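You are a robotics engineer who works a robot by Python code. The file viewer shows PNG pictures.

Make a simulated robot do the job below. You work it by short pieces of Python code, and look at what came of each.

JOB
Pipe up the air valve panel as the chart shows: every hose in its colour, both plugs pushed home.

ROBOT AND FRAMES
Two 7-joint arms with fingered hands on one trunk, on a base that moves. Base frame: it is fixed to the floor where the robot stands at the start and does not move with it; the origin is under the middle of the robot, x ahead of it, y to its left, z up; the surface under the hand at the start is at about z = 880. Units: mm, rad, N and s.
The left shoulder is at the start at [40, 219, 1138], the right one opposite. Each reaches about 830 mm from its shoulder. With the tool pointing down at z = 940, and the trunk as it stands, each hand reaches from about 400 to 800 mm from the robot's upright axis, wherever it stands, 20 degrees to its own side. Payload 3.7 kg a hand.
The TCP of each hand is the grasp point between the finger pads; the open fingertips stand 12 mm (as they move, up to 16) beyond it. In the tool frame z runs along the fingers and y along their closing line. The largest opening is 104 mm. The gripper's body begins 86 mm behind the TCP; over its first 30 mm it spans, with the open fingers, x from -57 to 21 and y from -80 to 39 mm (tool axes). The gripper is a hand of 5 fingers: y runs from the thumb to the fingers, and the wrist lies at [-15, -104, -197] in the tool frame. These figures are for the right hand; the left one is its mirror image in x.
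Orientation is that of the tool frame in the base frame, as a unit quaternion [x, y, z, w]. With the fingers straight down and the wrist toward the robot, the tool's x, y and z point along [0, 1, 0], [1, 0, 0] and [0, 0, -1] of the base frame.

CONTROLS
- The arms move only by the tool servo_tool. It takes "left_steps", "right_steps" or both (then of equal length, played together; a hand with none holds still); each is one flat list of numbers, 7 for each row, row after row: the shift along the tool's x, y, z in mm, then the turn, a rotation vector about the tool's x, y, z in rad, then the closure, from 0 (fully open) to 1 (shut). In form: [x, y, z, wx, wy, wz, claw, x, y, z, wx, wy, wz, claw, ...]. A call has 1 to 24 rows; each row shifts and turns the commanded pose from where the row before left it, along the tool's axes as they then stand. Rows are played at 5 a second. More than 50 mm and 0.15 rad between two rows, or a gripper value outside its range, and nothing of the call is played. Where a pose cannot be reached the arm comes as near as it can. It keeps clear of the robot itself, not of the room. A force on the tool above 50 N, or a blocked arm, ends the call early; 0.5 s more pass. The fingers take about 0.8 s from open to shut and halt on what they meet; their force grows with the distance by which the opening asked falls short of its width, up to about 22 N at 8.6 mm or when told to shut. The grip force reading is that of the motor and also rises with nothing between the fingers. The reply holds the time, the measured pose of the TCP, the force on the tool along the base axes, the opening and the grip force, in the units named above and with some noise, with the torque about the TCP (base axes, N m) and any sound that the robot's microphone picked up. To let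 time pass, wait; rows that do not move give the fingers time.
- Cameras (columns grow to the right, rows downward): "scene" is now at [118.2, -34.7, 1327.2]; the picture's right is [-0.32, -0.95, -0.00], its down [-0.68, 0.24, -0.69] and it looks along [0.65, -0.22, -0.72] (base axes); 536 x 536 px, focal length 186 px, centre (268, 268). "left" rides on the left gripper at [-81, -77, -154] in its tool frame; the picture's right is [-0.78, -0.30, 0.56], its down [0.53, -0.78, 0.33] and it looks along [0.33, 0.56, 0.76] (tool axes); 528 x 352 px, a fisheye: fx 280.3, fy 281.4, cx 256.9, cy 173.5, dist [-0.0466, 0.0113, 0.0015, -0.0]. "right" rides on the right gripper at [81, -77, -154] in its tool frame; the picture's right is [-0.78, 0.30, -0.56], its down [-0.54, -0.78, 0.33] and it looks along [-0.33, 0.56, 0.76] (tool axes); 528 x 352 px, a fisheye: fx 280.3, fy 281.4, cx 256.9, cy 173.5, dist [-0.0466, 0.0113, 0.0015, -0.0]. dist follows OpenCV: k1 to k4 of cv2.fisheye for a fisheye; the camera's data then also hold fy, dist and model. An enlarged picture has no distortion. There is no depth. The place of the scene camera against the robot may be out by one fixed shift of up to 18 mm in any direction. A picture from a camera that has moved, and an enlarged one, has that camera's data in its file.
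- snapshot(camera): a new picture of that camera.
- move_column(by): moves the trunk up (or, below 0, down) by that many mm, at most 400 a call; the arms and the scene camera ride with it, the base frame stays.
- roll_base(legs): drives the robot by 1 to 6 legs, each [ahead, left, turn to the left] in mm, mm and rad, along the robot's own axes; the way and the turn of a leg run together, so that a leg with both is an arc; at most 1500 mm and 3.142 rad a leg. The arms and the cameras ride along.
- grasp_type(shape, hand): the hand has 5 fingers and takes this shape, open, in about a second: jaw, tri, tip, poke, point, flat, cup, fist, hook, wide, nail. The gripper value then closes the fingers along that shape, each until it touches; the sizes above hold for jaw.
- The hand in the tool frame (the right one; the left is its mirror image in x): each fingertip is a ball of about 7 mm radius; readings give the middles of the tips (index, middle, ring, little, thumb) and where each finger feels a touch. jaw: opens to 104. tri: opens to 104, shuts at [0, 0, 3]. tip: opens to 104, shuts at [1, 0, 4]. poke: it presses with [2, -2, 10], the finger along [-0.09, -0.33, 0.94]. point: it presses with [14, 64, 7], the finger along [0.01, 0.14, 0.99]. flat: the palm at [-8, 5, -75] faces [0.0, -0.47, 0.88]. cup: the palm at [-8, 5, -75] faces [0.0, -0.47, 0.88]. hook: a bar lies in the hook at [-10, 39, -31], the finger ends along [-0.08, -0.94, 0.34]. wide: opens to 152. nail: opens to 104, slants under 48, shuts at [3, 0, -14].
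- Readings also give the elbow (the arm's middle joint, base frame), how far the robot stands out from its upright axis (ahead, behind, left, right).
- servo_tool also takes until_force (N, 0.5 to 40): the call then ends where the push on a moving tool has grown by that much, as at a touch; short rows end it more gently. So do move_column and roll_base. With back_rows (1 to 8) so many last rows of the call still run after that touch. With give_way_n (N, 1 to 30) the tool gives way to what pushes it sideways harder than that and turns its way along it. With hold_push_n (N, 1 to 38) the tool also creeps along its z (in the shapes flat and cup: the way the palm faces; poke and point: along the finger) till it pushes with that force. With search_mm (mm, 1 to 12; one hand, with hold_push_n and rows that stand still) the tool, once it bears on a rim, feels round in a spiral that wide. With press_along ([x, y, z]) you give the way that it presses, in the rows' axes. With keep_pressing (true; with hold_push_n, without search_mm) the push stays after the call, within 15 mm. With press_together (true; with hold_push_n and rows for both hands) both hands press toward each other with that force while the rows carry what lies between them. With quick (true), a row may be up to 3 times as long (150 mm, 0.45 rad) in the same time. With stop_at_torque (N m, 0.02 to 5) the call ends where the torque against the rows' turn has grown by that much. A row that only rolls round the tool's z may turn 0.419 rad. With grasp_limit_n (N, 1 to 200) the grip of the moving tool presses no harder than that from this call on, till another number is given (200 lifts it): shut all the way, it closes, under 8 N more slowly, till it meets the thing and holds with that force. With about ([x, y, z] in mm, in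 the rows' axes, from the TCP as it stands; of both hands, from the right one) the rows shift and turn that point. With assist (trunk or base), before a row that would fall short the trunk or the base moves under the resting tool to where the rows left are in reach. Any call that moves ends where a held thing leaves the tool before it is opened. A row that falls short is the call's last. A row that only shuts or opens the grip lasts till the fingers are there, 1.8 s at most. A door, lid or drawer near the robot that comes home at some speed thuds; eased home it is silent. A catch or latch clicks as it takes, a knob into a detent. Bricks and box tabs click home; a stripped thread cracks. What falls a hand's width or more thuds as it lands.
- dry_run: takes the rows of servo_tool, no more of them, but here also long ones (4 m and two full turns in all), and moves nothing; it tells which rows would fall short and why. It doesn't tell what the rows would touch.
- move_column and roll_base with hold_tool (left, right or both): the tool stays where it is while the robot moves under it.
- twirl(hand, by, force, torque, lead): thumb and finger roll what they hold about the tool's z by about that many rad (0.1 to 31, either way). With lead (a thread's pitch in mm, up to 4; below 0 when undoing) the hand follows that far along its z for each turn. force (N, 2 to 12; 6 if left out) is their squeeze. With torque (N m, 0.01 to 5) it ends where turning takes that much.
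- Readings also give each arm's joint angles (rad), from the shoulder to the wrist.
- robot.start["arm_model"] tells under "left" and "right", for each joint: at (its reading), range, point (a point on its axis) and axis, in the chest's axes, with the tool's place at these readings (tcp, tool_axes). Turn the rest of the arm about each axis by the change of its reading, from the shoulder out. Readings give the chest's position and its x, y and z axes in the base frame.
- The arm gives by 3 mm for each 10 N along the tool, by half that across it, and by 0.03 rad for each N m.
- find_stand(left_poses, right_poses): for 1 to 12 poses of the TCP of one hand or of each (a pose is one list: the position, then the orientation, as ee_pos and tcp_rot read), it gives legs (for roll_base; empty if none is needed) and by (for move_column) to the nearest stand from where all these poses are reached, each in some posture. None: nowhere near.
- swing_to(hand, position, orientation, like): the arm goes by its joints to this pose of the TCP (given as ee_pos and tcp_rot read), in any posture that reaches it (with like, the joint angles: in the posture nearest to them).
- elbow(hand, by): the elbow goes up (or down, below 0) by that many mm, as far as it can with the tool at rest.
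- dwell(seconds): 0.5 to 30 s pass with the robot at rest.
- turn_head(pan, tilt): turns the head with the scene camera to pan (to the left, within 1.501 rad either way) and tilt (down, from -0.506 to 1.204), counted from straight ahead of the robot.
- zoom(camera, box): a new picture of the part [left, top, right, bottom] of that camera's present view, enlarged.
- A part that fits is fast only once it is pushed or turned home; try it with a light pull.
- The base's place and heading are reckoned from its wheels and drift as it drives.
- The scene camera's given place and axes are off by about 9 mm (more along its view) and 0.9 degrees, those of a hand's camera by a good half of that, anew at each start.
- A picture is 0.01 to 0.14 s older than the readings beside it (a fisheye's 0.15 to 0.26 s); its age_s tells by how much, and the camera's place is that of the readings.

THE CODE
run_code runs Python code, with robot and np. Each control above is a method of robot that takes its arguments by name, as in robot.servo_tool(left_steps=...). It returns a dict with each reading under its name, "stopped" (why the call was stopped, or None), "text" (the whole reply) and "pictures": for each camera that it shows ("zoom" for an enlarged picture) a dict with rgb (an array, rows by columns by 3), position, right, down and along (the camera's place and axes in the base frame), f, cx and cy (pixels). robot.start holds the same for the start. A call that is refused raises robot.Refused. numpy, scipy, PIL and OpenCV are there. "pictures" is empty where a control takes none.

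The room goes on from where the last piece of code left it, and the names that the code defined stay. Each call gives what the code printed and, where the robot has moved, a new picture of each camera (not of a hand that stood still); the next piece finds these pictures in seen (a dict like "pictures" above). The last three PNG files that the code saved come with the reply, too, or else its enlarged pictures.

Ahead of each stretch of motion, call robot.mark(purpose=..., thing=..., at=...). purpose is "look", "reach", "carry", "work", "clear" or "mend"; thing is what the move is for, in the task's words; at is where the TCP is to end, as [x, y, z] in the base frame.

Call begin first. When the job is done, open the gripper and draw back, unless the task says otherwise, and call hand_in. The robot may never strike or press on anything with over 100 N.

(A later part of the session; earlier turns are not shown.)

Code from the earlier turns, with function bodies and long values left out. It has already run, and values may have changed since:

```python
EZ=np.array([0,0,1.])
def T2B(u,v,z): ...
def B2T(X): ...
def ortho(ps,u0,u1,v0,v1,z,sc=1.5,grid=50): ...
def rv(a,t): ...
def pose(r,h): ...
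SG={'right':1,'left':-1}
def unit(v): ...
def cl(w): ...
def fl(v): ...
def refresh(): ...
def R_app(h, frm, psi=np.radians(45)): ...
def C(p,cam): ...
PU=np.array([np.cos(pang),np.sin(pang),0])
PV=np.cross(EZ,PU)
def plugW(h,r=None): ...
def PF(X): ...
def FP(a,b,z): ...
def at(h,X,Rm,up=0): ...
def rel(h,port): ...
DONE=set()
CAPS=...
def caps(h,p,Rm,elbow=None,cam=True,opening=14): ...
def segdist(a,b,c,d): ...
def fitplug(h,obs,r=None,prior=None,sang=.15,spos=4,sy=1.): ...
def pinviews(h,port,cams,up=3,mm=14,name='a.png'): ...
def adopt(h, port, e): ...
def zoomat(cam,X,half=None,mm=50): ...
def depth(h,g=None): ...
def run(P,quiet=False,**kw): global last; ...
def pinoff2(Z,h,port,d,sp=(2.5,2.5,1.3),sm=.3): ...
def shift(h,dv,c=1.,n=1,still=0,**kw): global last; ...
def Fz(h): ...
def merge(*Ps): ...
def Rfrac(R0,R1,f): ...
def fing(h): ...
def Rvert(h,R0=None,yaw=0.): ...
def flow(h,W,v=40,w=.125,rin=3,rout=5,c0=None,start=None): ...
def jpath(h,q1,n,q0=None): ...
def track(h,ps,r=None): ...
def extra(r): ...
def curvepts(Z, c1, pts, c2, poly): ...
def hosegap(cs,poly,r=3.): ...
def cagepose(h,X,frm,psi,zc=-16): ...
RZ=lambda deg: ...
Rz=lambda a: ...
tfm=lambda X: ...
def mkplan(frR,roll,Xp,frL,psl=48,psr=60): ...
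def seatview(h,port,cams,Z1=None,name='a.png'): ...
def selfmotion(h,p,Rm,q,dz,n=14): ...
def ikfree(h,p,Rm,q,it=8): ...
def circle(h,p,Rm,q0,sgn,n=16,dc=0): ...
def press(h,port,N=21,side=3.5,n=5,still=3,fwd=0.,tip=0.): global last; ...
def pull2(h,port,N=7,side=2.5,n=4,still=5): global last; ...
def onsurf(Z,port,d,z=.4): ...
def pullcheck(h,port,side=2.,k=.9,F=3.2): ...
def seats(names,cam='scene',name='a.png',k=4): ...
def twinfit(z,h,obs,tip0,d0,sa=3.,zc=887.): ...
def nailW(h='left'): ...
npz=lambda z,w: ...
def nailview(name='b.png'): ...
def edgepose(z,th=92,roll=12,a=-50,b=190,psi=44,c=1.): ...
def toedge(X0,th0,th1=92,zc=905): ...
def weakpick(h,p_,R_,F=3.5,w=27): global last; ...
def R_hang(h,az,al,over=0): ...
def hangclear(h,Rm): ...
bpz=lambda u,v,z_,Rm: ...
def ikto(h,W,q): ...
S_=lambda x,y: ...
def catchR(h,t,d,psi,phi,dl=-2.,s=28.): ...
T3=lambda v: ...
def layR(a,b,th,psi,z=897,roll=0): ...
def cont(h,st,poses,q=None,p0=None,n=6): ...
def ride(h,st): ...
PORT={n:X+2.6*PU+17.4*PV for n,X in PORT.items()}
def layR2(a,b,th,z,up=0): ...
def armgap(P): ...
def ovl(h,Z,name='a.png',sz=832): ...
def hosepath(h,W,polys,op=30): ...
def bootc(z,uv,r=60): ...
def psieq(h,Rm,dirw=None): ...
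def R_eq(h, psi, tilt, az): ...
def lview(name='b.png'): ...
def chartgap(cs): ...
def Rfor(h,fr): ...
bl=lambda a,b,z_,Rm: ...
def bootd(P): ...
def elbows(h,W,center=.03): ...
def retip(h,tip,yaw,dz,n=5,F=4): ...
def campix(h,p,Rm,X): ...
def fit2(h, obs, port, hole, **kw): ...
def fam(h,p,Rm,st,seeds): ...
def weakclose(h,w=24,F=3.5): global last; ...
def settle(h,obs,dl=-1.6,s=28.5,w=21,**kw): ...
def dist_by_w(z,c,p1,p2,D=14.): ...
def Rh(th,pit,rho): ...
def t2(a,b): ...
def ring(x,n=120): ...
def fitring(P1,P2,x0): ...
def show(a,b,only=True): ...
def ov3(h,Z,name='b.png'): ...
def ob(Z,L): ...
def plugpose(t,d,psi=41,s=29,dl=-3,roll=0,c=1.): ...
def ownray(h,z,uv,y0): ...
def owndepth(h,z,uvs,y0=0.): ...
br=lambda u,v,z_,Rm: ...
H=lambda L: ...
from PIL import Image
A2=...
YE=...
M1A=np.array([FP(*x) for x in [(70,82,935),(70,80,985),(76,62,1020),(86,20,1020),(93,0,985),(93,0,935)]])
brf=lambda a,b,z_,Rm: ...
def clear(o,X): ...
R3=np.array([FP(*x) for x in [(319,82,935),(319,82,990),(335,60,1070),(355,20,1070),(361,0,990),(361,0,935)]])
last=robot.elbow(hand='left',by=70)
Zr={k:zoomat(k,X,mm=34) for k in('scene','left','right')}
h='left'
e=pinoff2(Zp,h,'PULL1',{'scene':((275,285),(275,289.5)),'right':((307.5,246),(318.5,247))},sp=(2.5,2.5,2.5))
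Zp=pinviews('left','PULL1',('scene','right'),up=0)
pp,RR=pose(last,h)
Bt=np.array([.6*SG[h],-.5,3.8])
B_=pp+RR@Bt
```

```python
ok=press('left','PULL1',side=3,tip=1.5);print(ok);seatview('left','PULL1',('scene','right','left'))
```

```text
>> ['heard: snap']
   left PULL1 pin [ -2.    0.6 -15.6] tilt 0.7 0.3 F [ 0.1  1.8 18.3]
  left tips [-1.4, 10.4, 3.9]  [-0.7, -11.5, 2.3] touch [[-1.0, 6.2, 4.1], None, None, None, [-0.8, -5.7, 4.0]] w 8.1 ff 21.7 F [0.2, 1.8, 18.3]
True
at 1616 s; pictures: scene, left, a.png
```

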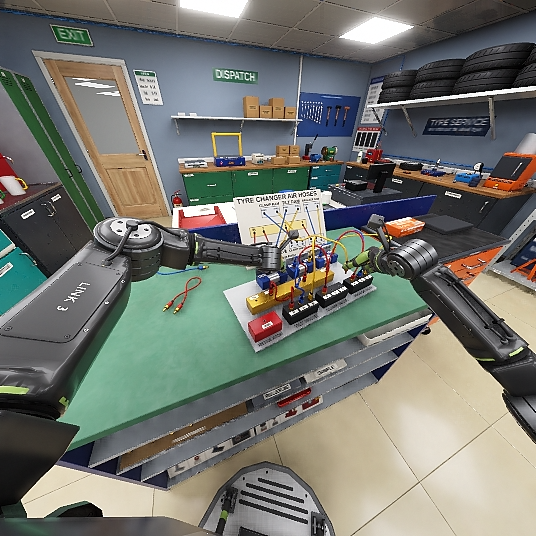

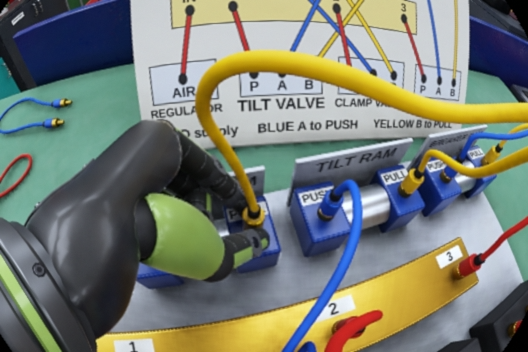

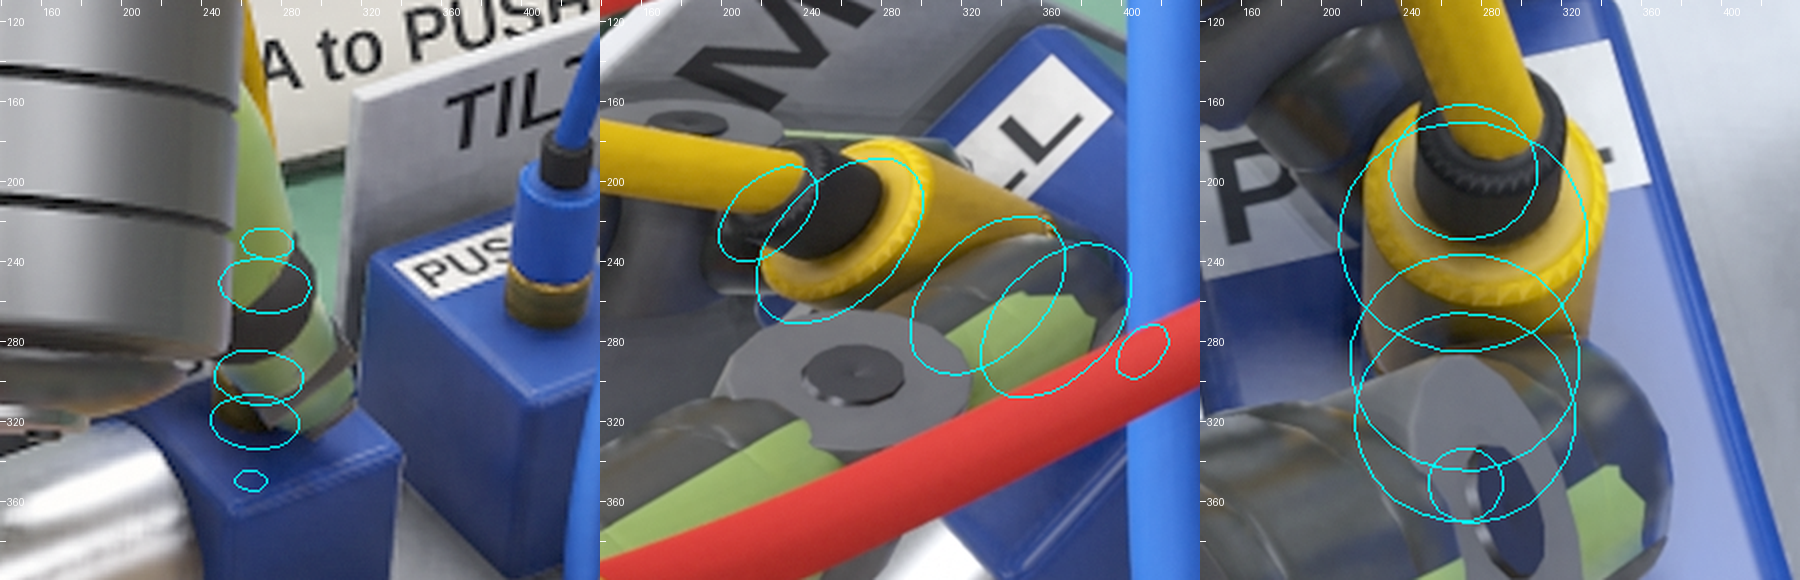

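```python
pullcheck('left','PULL1',side=1.3,k=.72)
RRf=Rvert('right');pr,_,_=at('right',PORT['B2'],RRf,4);csR=caps('right',pr,RRf,cam=True);Xp=PORT['B2']+3*EZ
def clear(o,X):
    a=X+unit(o-X)*12
    return [round(min(segdist(a,o,M[i],M[i+1])-3 for i in range(len(M)-1))) for M in(A2,YE)]+[round(min(segdist(a,o,x,y)-r for x,y,r in csR))]
for a,b,z_ in((110,160,1010),(60,160,1010),(0,160,1010),(-30,160,1010),(-30,200,1010),(60,170,1060),(0,120,1040),(-40,100,1000)):
    for frm in(-110,-90):
        R_=Rfor('left',frm);p_=FP(a,b,z_);o=p_+R_@np.array([-81,-77,-154]);v=R_.T@unit(Xp-o)
        x,y,zz=v@np.array([-.78,-.3,.56]),v@np.array([.53,-.78,.33]),v@np.array([.33,.56,.76]);th=np.arccos(zz);r_=280*th/np.hypot(x,y)
        print((a,b,z_),frm,PF(o).round(),'pix',round(257+r_*x),round(173+r_*y),clear(o,Xp))
```

```text
pull F 2.9 rise 1.2
  pull F -3.2 rise 1.7
   left PULL1 pin [ -1.4  -0.6 -13.9] tilt -0.3 -0.4 F [ 0.3  2.3 -4.7]
  left tips [-1.4, 10.4, 3.9]  [-0.1, -11.4, 3.2] touch [[-1.5, 7.1, 3.8], None, None, None, [-0.2, -5.5, 2.1]] w 8.0 ff 21.7 F [0.4, 2.3, -4.7]
(110, 160, 1010) -110 [  63.   99. 1184.] pix 475 250 [5, 10, 11]
(110, 160, 1010) -90 [  86.   87. 1184.] pix 479 324 [8, 2, 9]
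(60, 160, 1010) -110 [  13.   99. 1184.] pix 488 223 [12, 14, 12]
(60, 160, 1010) -90 [  36.   87. 1184.] pix 503 302 [10, 7, 11]
(0, 160, 1010) -110 [ -47.   99. 1184.] pix 500 197 [10, 17, 14]
(0, 160, 1010) -90 [ -24.   87. 1184.] pix 526 278 [8, 12, 13]
(-30, 160, 1010) -110 [ -77.   99. 1184.] pix 505 186 [9, 17, 15]
(-30, 160, 1010) -90 [ -54.   87. 1184.] pix 535 268 [7, 13, 14]
(-30, 200, 1010) -110 [ -77.  139. 1184.] pix 522 204 [16, 29, 16]
(-30, 200, 1010) -90 [ -54.  127. 1184.] pix 546 292 [15, 25, 15]
(60, 170, 1060) -110 [  13.  109. 1234.] pix 471 244 [10, 7, 10]
(60, 170, 1060) -90 [  36.   97. 1234.] pix 480 317 [10, 0, 9]
(0, 120, 1040) -110 [ -47.   59. 1214.] pix 471 189 [1, -1, 12]
(0, 120, 1040) -90 [ -24.   47. 1214.] pix 499 260 [-2, 1, 11]
(-40, 100, 1000) -110 [ -87.   39. 1174.] pix 483 151 [-2, 2, 15]
(-40, 100, 1000) -90 [ -64.   27. 1174.] pix 524 224 [-1, -2, 14]
at 1618 s; pictures: scene
```

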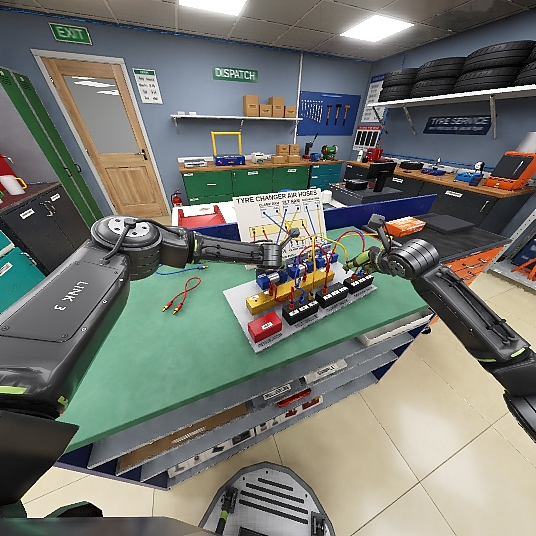

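```python
DONE.add('PULL1');h='left'
fitplug('right',[(Zr['scene'],'scene',0,(266,355)),(Zr['scene'],'scene',47,(287,210)),(Zr['right'],'right',47,(234,181)),(Zr['right'],'right',40,(251,212))],sy=1.,spos=3,sang=.25);depth('right')
robot.mark(purpose='clear',thing='yellow plug in PULL1',at=fl(FP(45,172,1020)))
shift(h,-2.8*EZ,c=cl(21),n=1,still=1);pp,RR=pose(last,h);n_=unit(RR[:,2]*[1,1,0]);Rv=R_app(h,-112,np.radians(38))
W=flow(h,[(pp+9*EZ-13*n_,RR,cl(22)),(pp+42*EZ-48*n_,Rfrac(RR,Rv,.3),cl(26)),(FP(45,172,1020),Rv,cl(30))],v=26,rin=2,rout=4);track(h,W)
RRf=Rvert('right');PRa=flow('right',[at('right',PORT['B2'],RRf,7)],v=8,w=.05,rin=2,rout=3);PRa=[(*pose(last,'right'),1.)]*max(0,len(W)-len(PRa))+PRa
P=merge({h:W},{'right':PRa});hosepath('right',P['right'][::2],[A2,R3],op=14)
run(P);fing('right');rel('right','B2');print(B2T(np.array(last['left_elbow'])))
Zp=pinviews('right','B2',('left','scene'),up=6)
X=plugW('right')[0]-25*plugW('right')[1];Zr={k:zoomat(k,X,mm=34) for k in('left','scene','right')};ov3('right',Zr,'b.png');seats(['PULL1','PUSH2','PULL2','B1'],name='c.png')
```

```text
right tip [-25.    2.2  22.8] centre [-2.5 -0.7  3.1] y0 -0.8 psi 48.8 side 5.5 res/sigma [-0.   0.   0.1  0.2 -0.1  0.1 -0.4 -0.4]
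   right depth offset -2.6 (+ is outward), grip 31.8 from tip, y -0.9
  track left end [ 1.77  0.9  -1.89  1.72  1.08 -0.63  1.69] min margin 0.57 maxerr 0.0 elbow over table z 1205
[[ 54  53  52  51  51]
 [ 29  27  26  24  22]
 [996 988 979 971 965]]
   left err [-3.6  4.  -1.5] rot 0.003
   right err [-1.9  2.3 -1.2] rot 0.007
  right tips [1.4, 10.0, 2.7]  [1.1, -12.6, 1.9] touch [[1.1, 6.2, 3.2], None, None, None, [0.6, -6.3, 2.1]] w 9.5 ff 22.2 F [1.6, -0.2, 0.6]
   right B2 pin [-1.8  2.1  5.8] tilt 0.0 -0.3 F [ 1.6 -0.1  0.6]
[  93.   126.2 1253. ]
at 1622 s; pictures: scene, right, left, a.png, b.png, c.png
```

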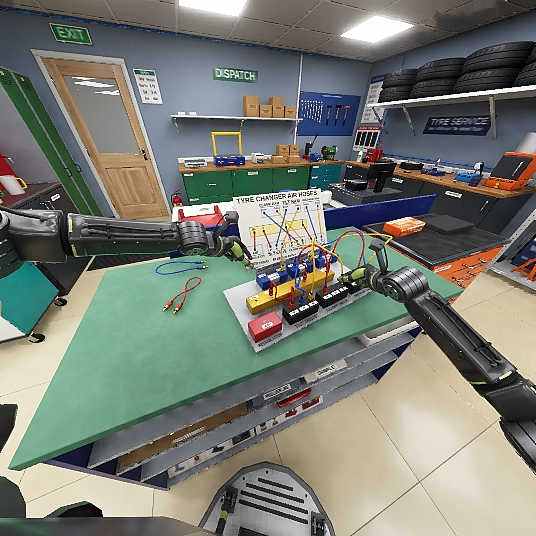

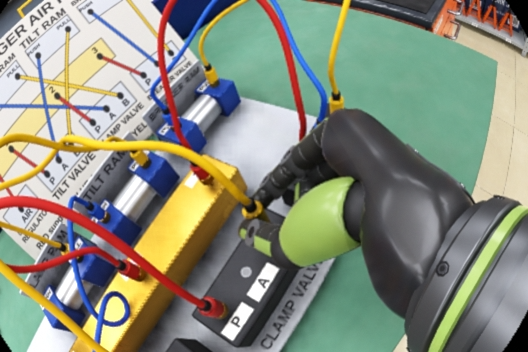

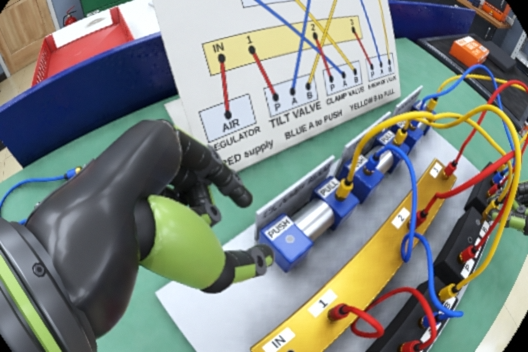

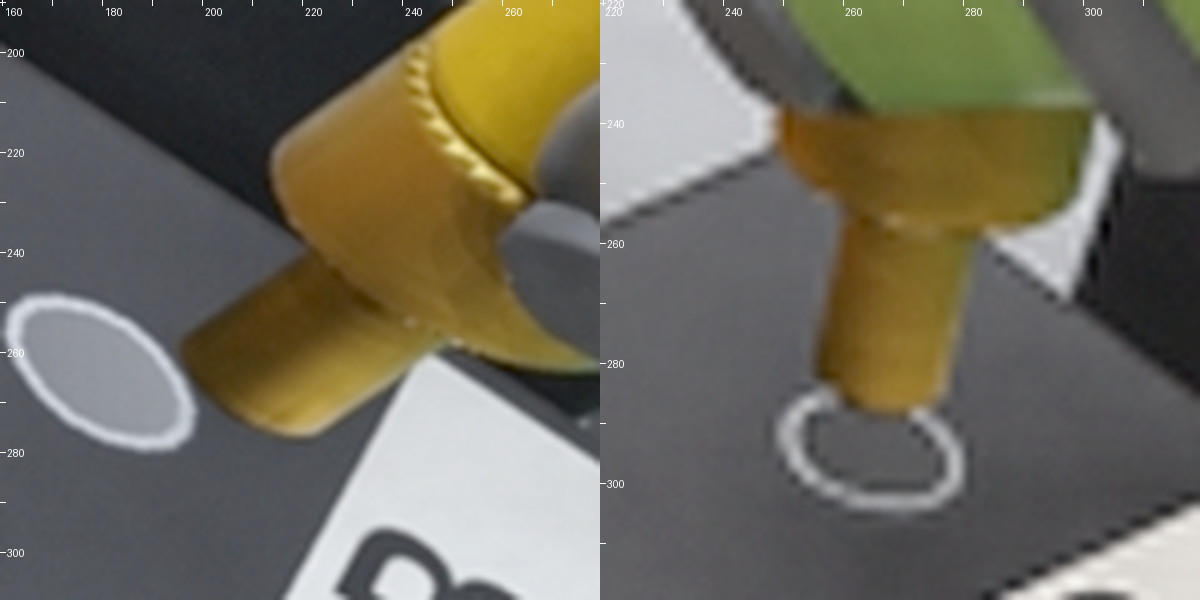

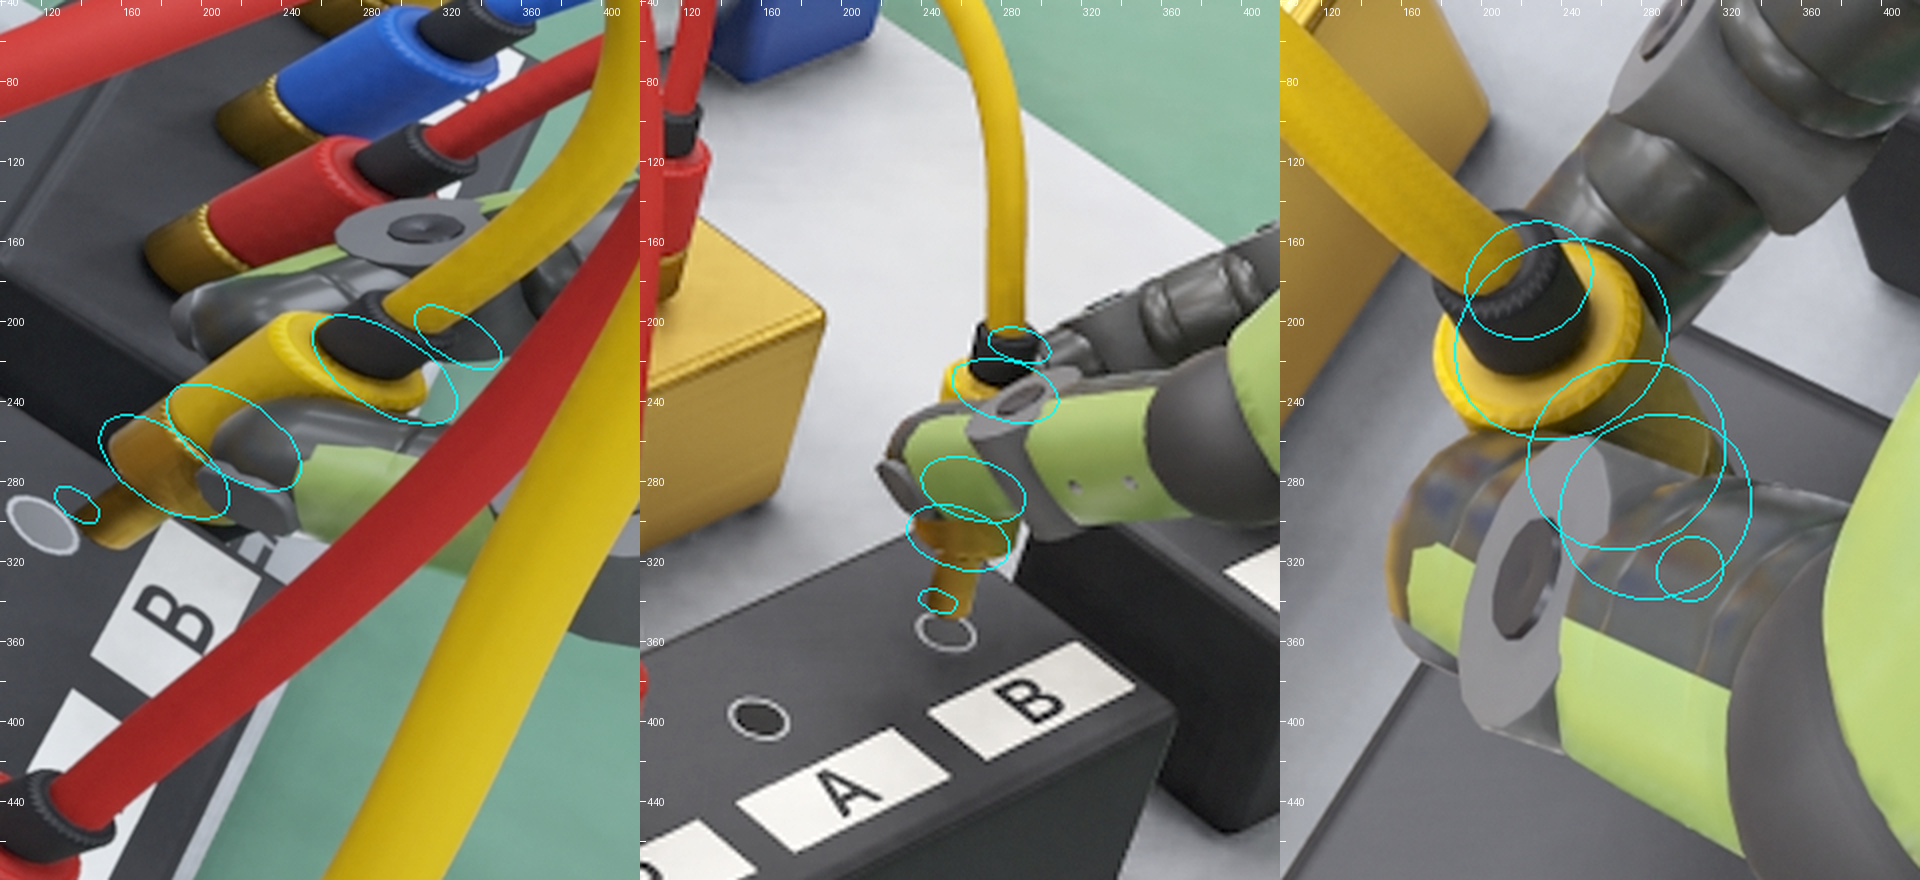

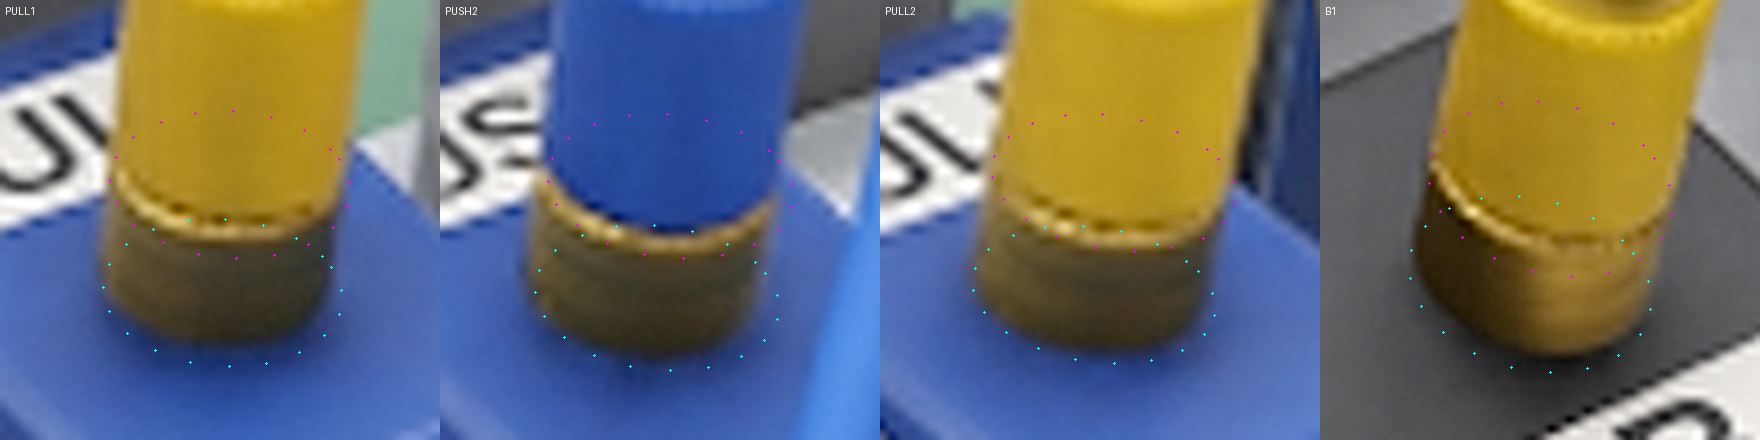

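```python
h='right'
fit2(h,[(Zr['left'],'left',0,(153.5,304.5)),(Zr['left'],'left',47,(303,199)),(Zr['scene'],'scene',0,(255.5,344)),(Zr['scene'],'scene',47,(283,208.5)),(Zr['right'],'right',47,(210,173))],'B2',{'left':(121.5,302.5),'scene':(253,356)},sy=2,spos=3,sang=.25)
e=pinoff2(Zp,h,'B2',{'left':((211,266),(180,264)),'scene':((266,283),(264.5,294))})
```

```text
right tip [-26.5  -0.4  19.2] centre [-1.4 -1.5  2.8] y0 -0.7 psi 56.9 side 2.2 res/sigma [-1.5  0.3  2.  -0.   1.4  1.1 -1.5 -2.5 -0.9 -0.2]
   right depth offset -1.9 (+ is outward), grip 31.0 from tip, y -1.5
   right B2 pin [-3.1 -2.1  7.2] tilt -0.9 -9.0 F [ 1.6 -0.1  0.6]
pin offset [-3.9 -1.9  7. ] model [-3.1 -2.1  7.2] res/sig [-0.3  0.1 -0.2 -0.3  0.5  0.3 -0.4] sd [0.5 0.2 0.4]
at 1622 s; pictures: none, as the robot has not moved
```

```python
adopt(h,'B2',e);R2=Rvert(h);W=flow(h,[at(h,PORT['B2']+.3*PV,R2,3)],v=5,w=.06,rin=1,rout=2);track(h,W);hosepath(h,W+[at(h,PORT['B2'],R2,-14)],[A2,R3],op=14)
robot.mark(purpose='carry',thing='yellow plug for B2',at=fl(W[-1][0]))
run({h:W});rel(h,'B2');fing(h)
Zp=pinviews('right','B2',('left','scene'),up=2)
X=plugW('right')[0]-25*plugW('right')[1];Zr={k:zoomat(k,X,mm=34) for k in('left','scene','right')};ov3('right',Zr,'b.png')
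```

```text
track right end [ 0.71  0.6  -0.67  1.67  0.46 -0.87  1.69] min margin 0.84 maxerr 0.0 elbow over table z 9999
[[ 49  50  51  52  53  52]
 [ 22  23  23  24  24  24]
 [959 953 947 942 940 932]]
   right err [ 1.4 -0.7 -0.5] rot 0.002
   right B2 pin [ 1.4 -0.4  2.5] tilt -0.0 0.1 F [-1.  -0.8  0.6]
  right tips [1.4, 10.0, 2.7]  [1.1, -12.6, 1.9] touch [[1.4, 7.8, 2.8], None, None, None, [0.8, -7.2, 1.9]] w 9.5 ff 21.8 F [-1.0, -0.7, 0.6]
at 1624 s; pictures: scene, right, a.png, b.png
```

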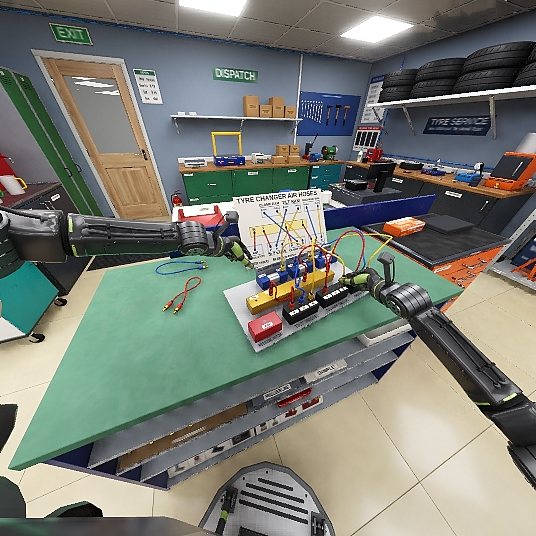

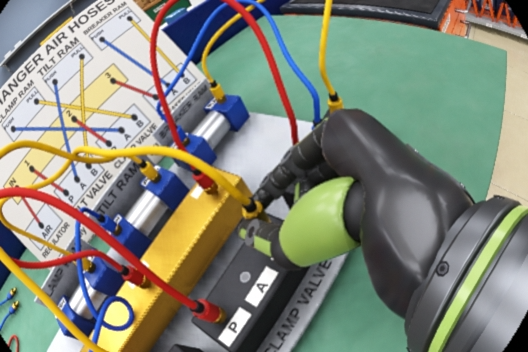

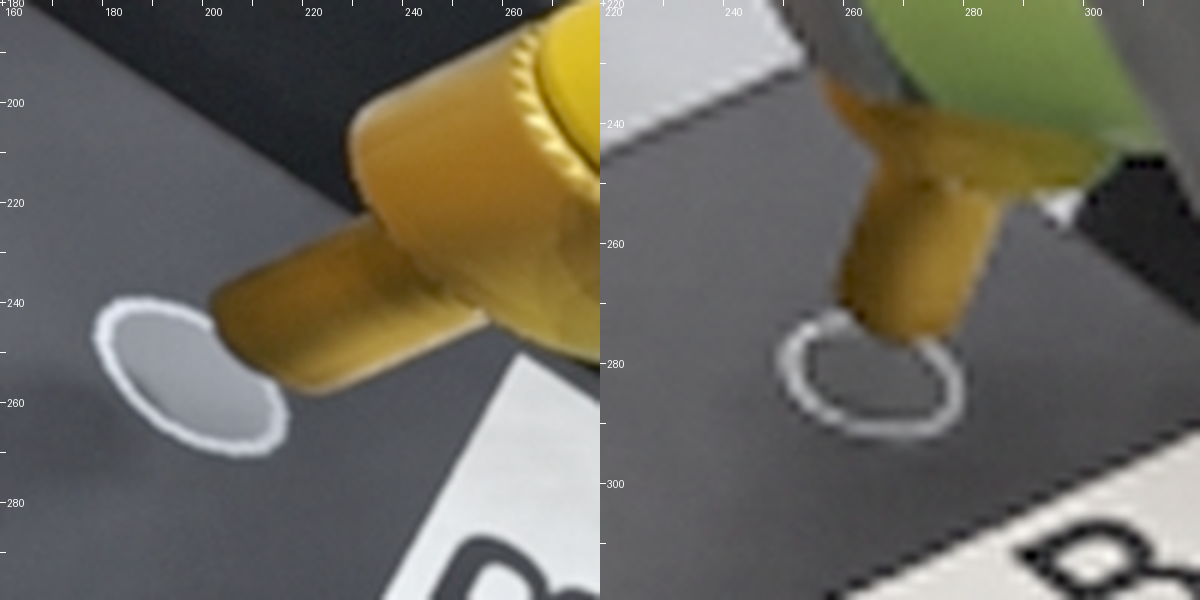

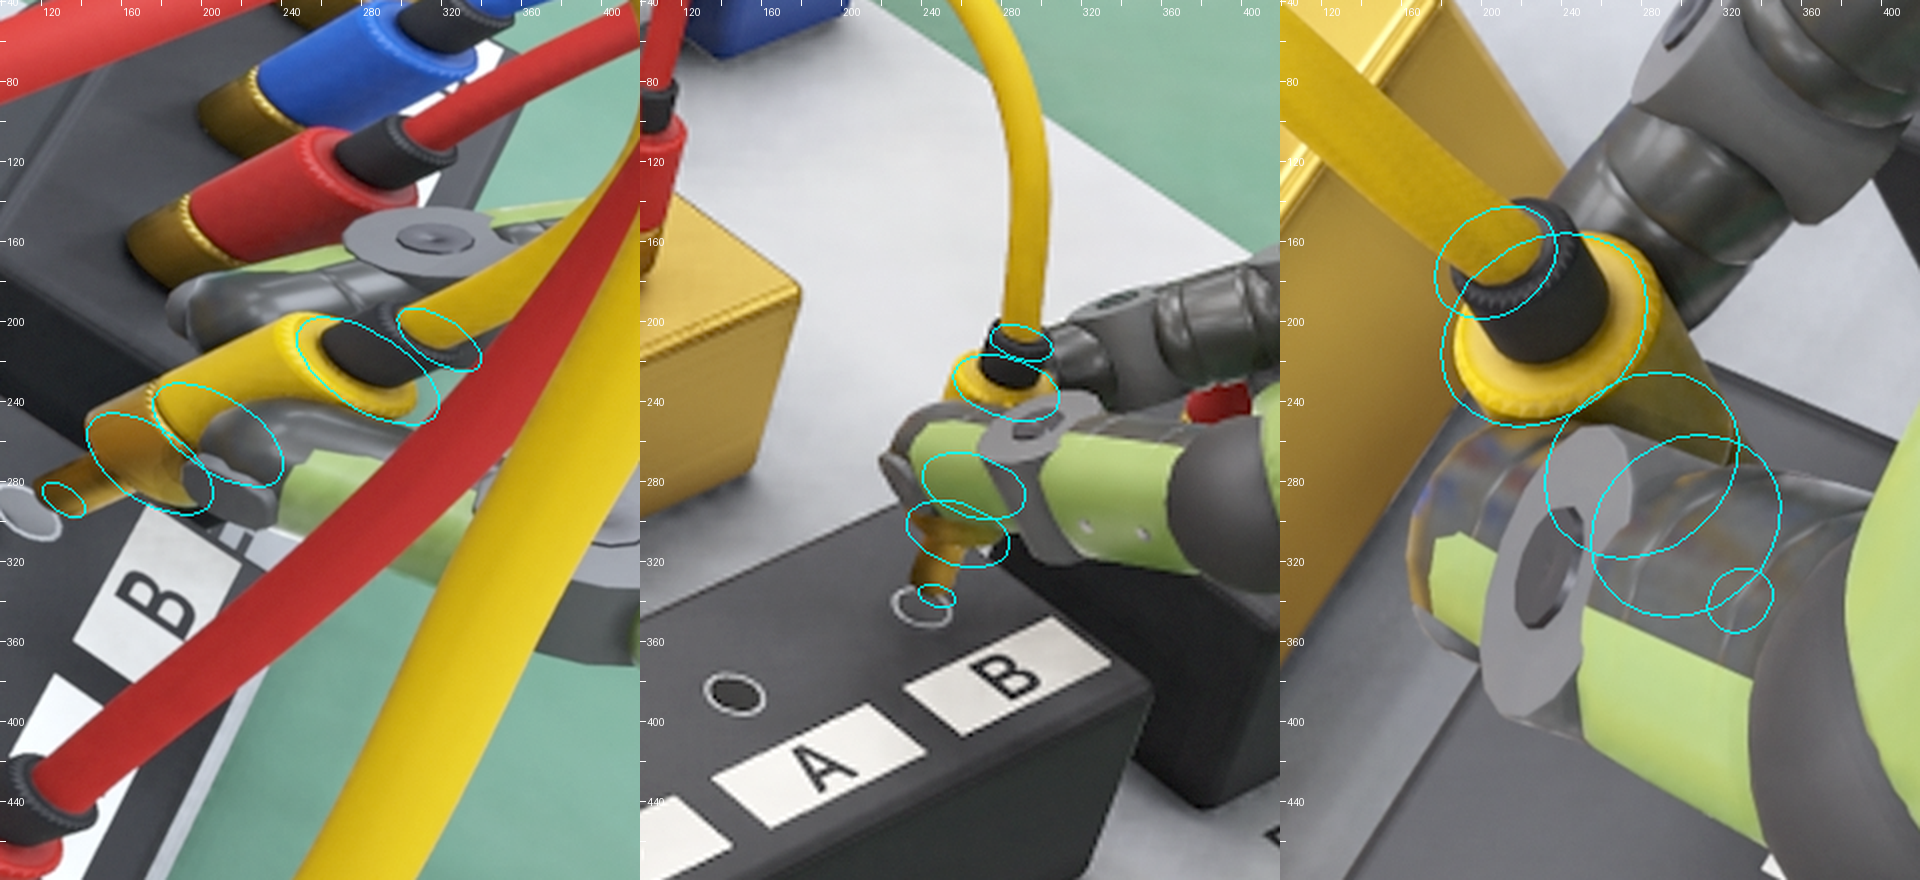

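```python
e=pinoff2(Zp,h,'B2',{'left':((216,247.5),(198,255)),'scene':((269,271.5),(264.5,282))},sp=(2.5,2.5,2.5));adopt(h,'B2',e)
robot.mark(purpose='work',thing='yellow plug into B2',at=fl(pose(last,h)[0]-16*EZ))
shift(h,-.9*(e[0]*PU+e[1]*PV)-max(0,e[2]-2.5)*EZ,n=1,still=1);rel(h,'B2')
shift(h,-11*EZ,n=4,until_force=3);rel(h,'B2');fing(h);Zp=pinviews('right','B2',('left','scene'),up=0)
```

```text
pin offset [ 0.2 -0.3  3.6] model [ 1.4 -0.4  2.5] res/sig [-0.5  0.   0.5 -0.4  0.5  0.4 -0.4] sd [0.5 0.2 0.4]
   right B2 pin [-0.2 -0.1  3.5] tilt -0.2 -0.1 F [-0.6  0.4  0.6]
  >> ["stopped in row 4 (right hand): the force on the tool changed by as much as was asked; the commanded pose now lies on the row's line, as far along as the tool got"]
   right B2 pin [-0.2  2.4 -3.8] tilt -0.0 0.2 F [0.1 0.6 0.4]
  right tips [1.4, 10.0, 2.7]  [1.1, -12.6, 1.9] touch [[0.5, 6.9, 2.7], None, None, None, [1.6, -6.6, 1.4]] w 9.6 ff 22.0 F [0.1, 0.6, 0.4]
at 1626 s; pictures: scene, right, a.png
```

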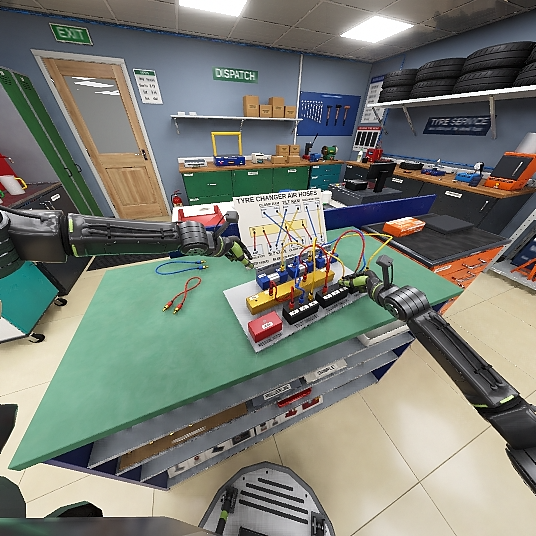

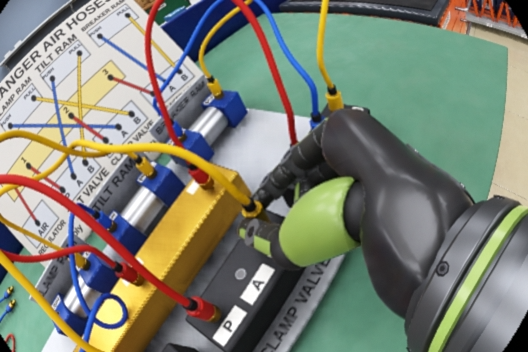

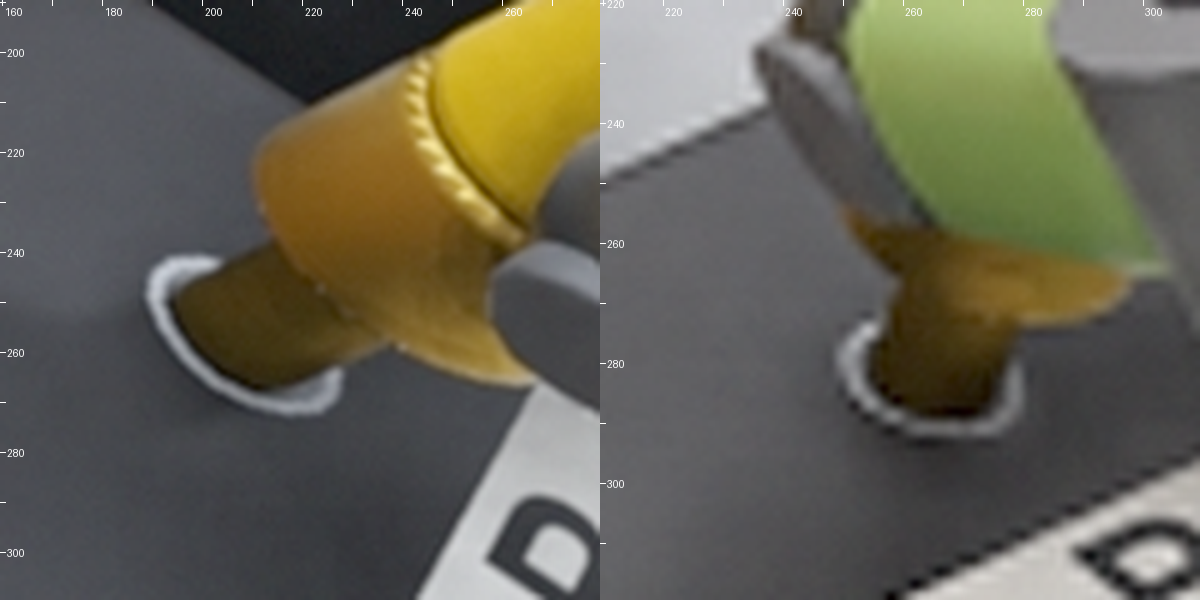

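```python
ok=press('right','B2',side=3,tip=3,fwd=-1.5);print(ok);seatview('right','B2',('left','scene','right'))
```

```text
>> ['heard: snap']
   right B2 pin [ -0.7  -1.  -14.3] tilt 1.2 -1.0 F [ 2.2  2.8 18.4]
  right tips [1.4, 10.0, 2.7]  [2.3, -11.2, 2.4] touch [[0.5, 6.5, 2.7], None, None, None, [2.2, -7.5, 2.3]] w 10.2 ff 21.5 F [2.4, 2.7, 18.4]
True
at 1627 s; pictures: scene, right, a.png
```

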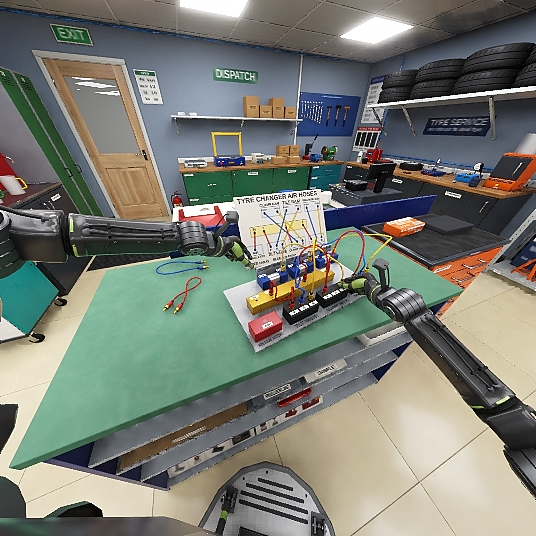

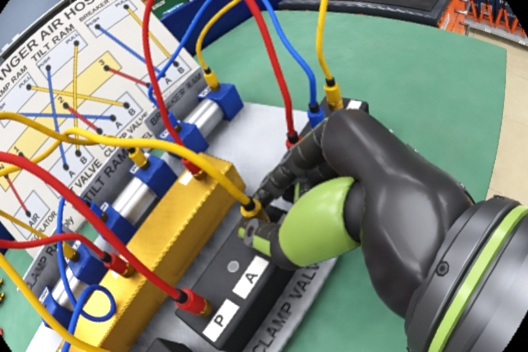

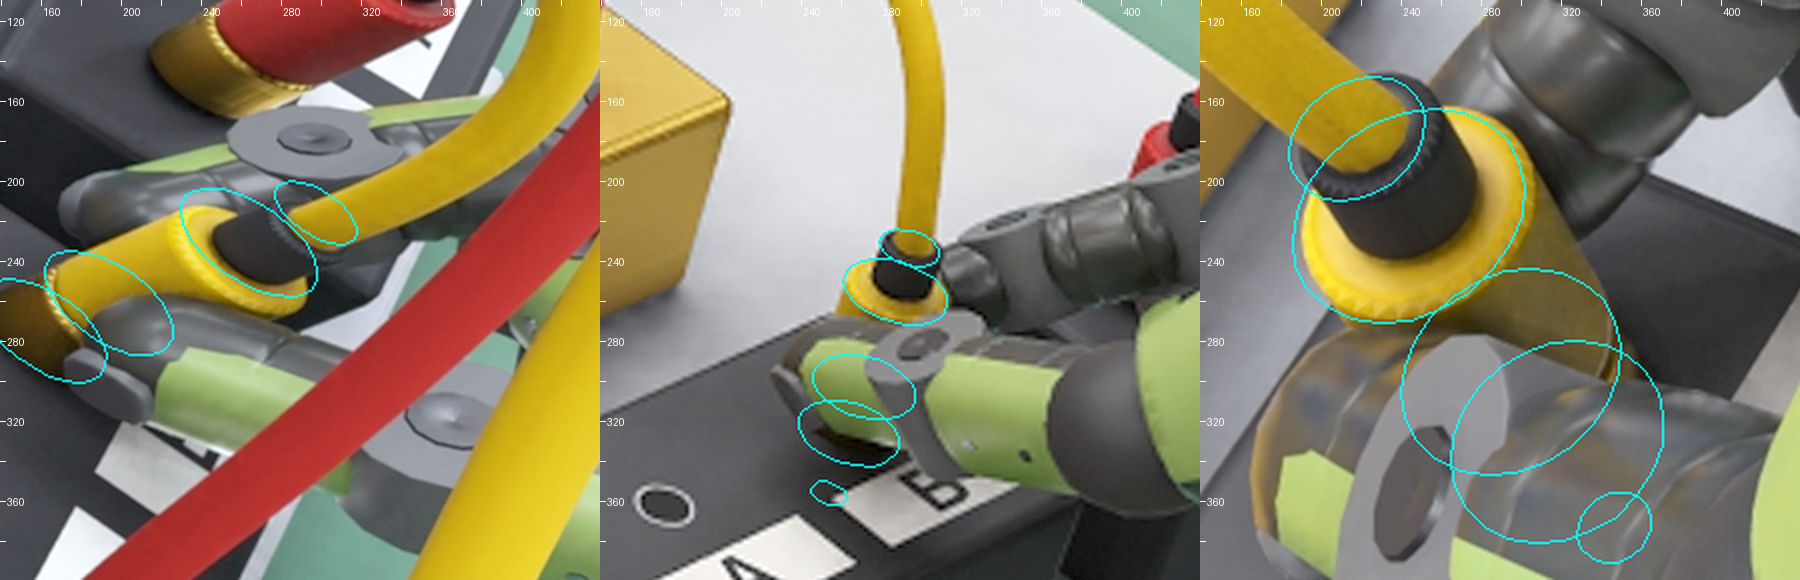

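```python
pullcheck('right','B2',side=1.5,k=.7)
refresh();zs=[zoomat('scene',T2B(u,v,885),mm=110) for u,v in((250,310),(300,420),(210,540),(340,540))]
ortho([C(z,'scene') for z in zs],120,500,200,640,887,sc=2.5).save('b.png')
z=zoomat('scene',FP(220,70,1020),mm=170);Image.fromarray(z['rgb']).resize((1000,1000),Image.LANCZOS).save('a.png')
```

```text
pull F 4.0 rise 1.4
  pull F -0.1 rise 0.5
   right B2 pin [ -2.2  -1.3 -13.8] tilt 0.9 -2.6 F [1.6 4.4 0.3]
  right tips [1.4, 10.0, 2.7]  [0.9, -12.0, 2.0] touch [[1.0, 6.7, 3.1], None, None, None, [1.5, -7.0, 1.6]] w 10.0 ff 21.8 F [1.9, 4.3, 0.3]
at 1630 s; pictures: scene, b.png, a.png
```

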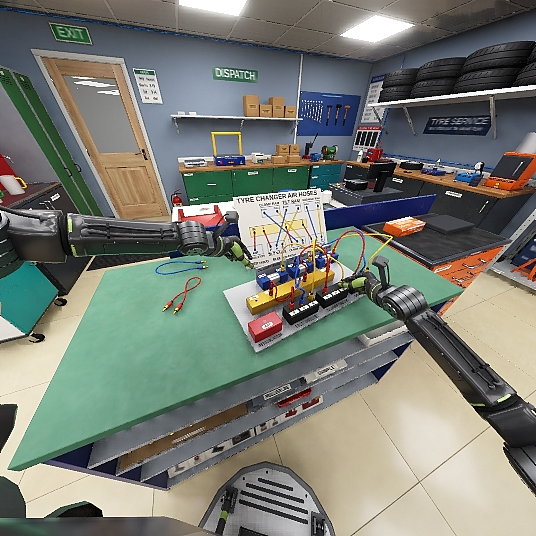

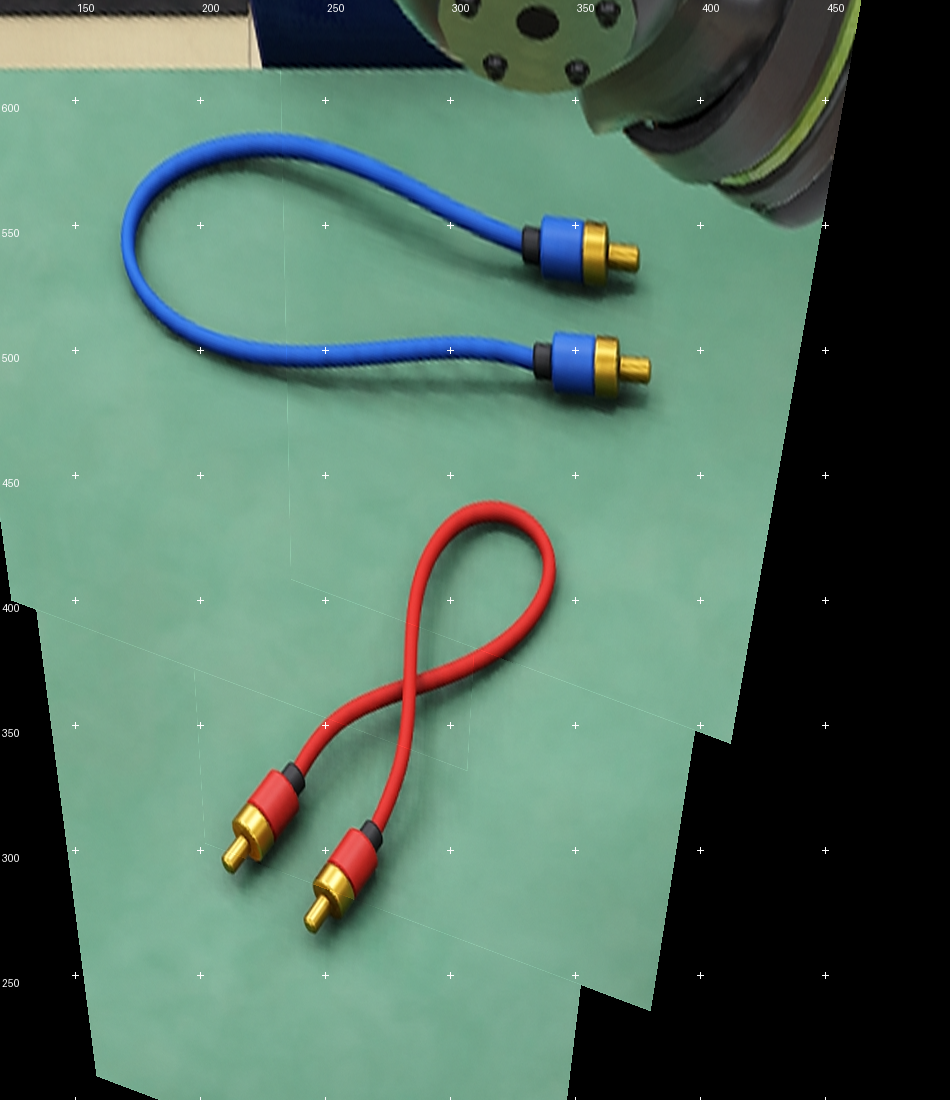

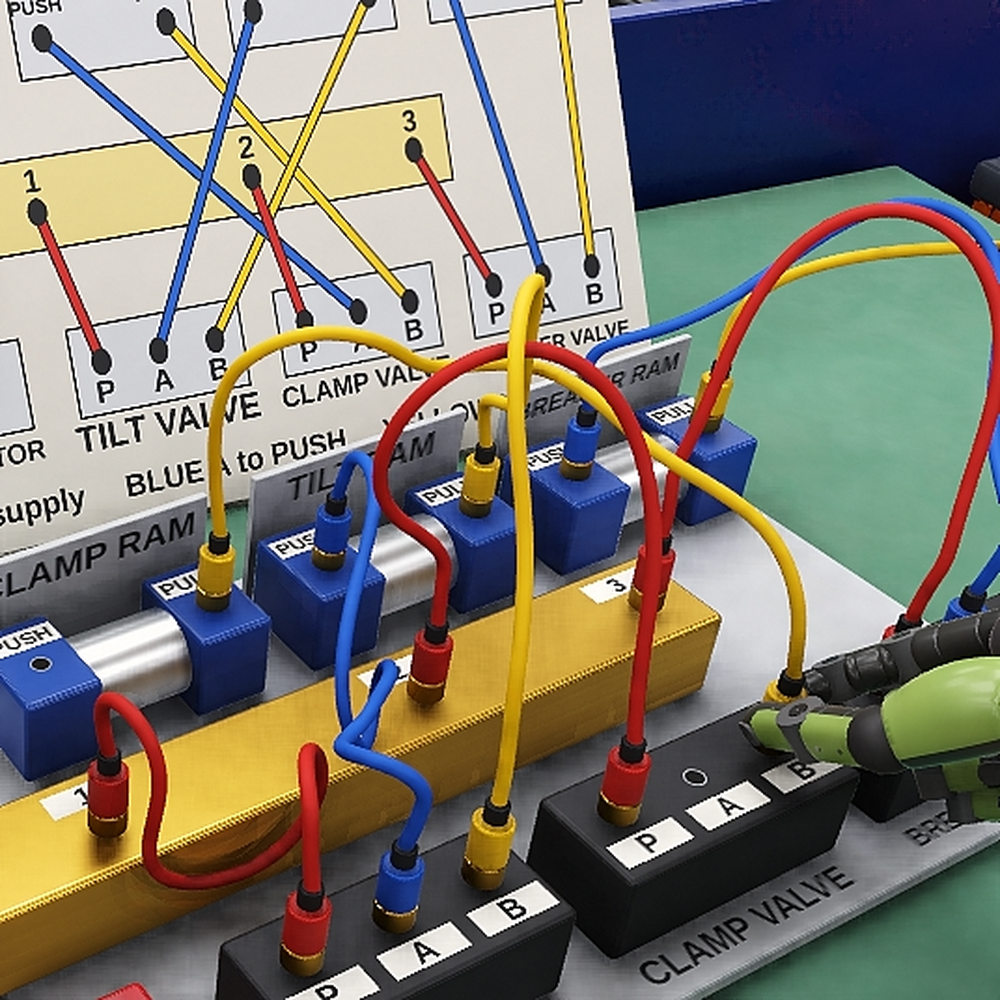

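```python
z0=pose(last,h)[0][2];shift(h,2.4*EZ+1.2*PV+.4*PU,n=2,still=2);print(Fz(h),pose(last,h)[0][2]-z0);rel(h,'B2');fing(h)
```

```text
-4.76 1.1680824539816967
   right B2 pin [  0.1  -0.3 -12.6] tilt 0.8 -2.7 F [ 0.5  1.3 -5.9]
  right tips [1.4, 10.0, 2.7]  [0.9, -12.0, 2.0] touch [[1.4, 6.9, 2.6], None, None, None, [1.3, -6.7, 1.7]] w 9.8 ff 22.1 F [0.6, 1.3, -5.9]
at 1631 s; pictures: scene
```

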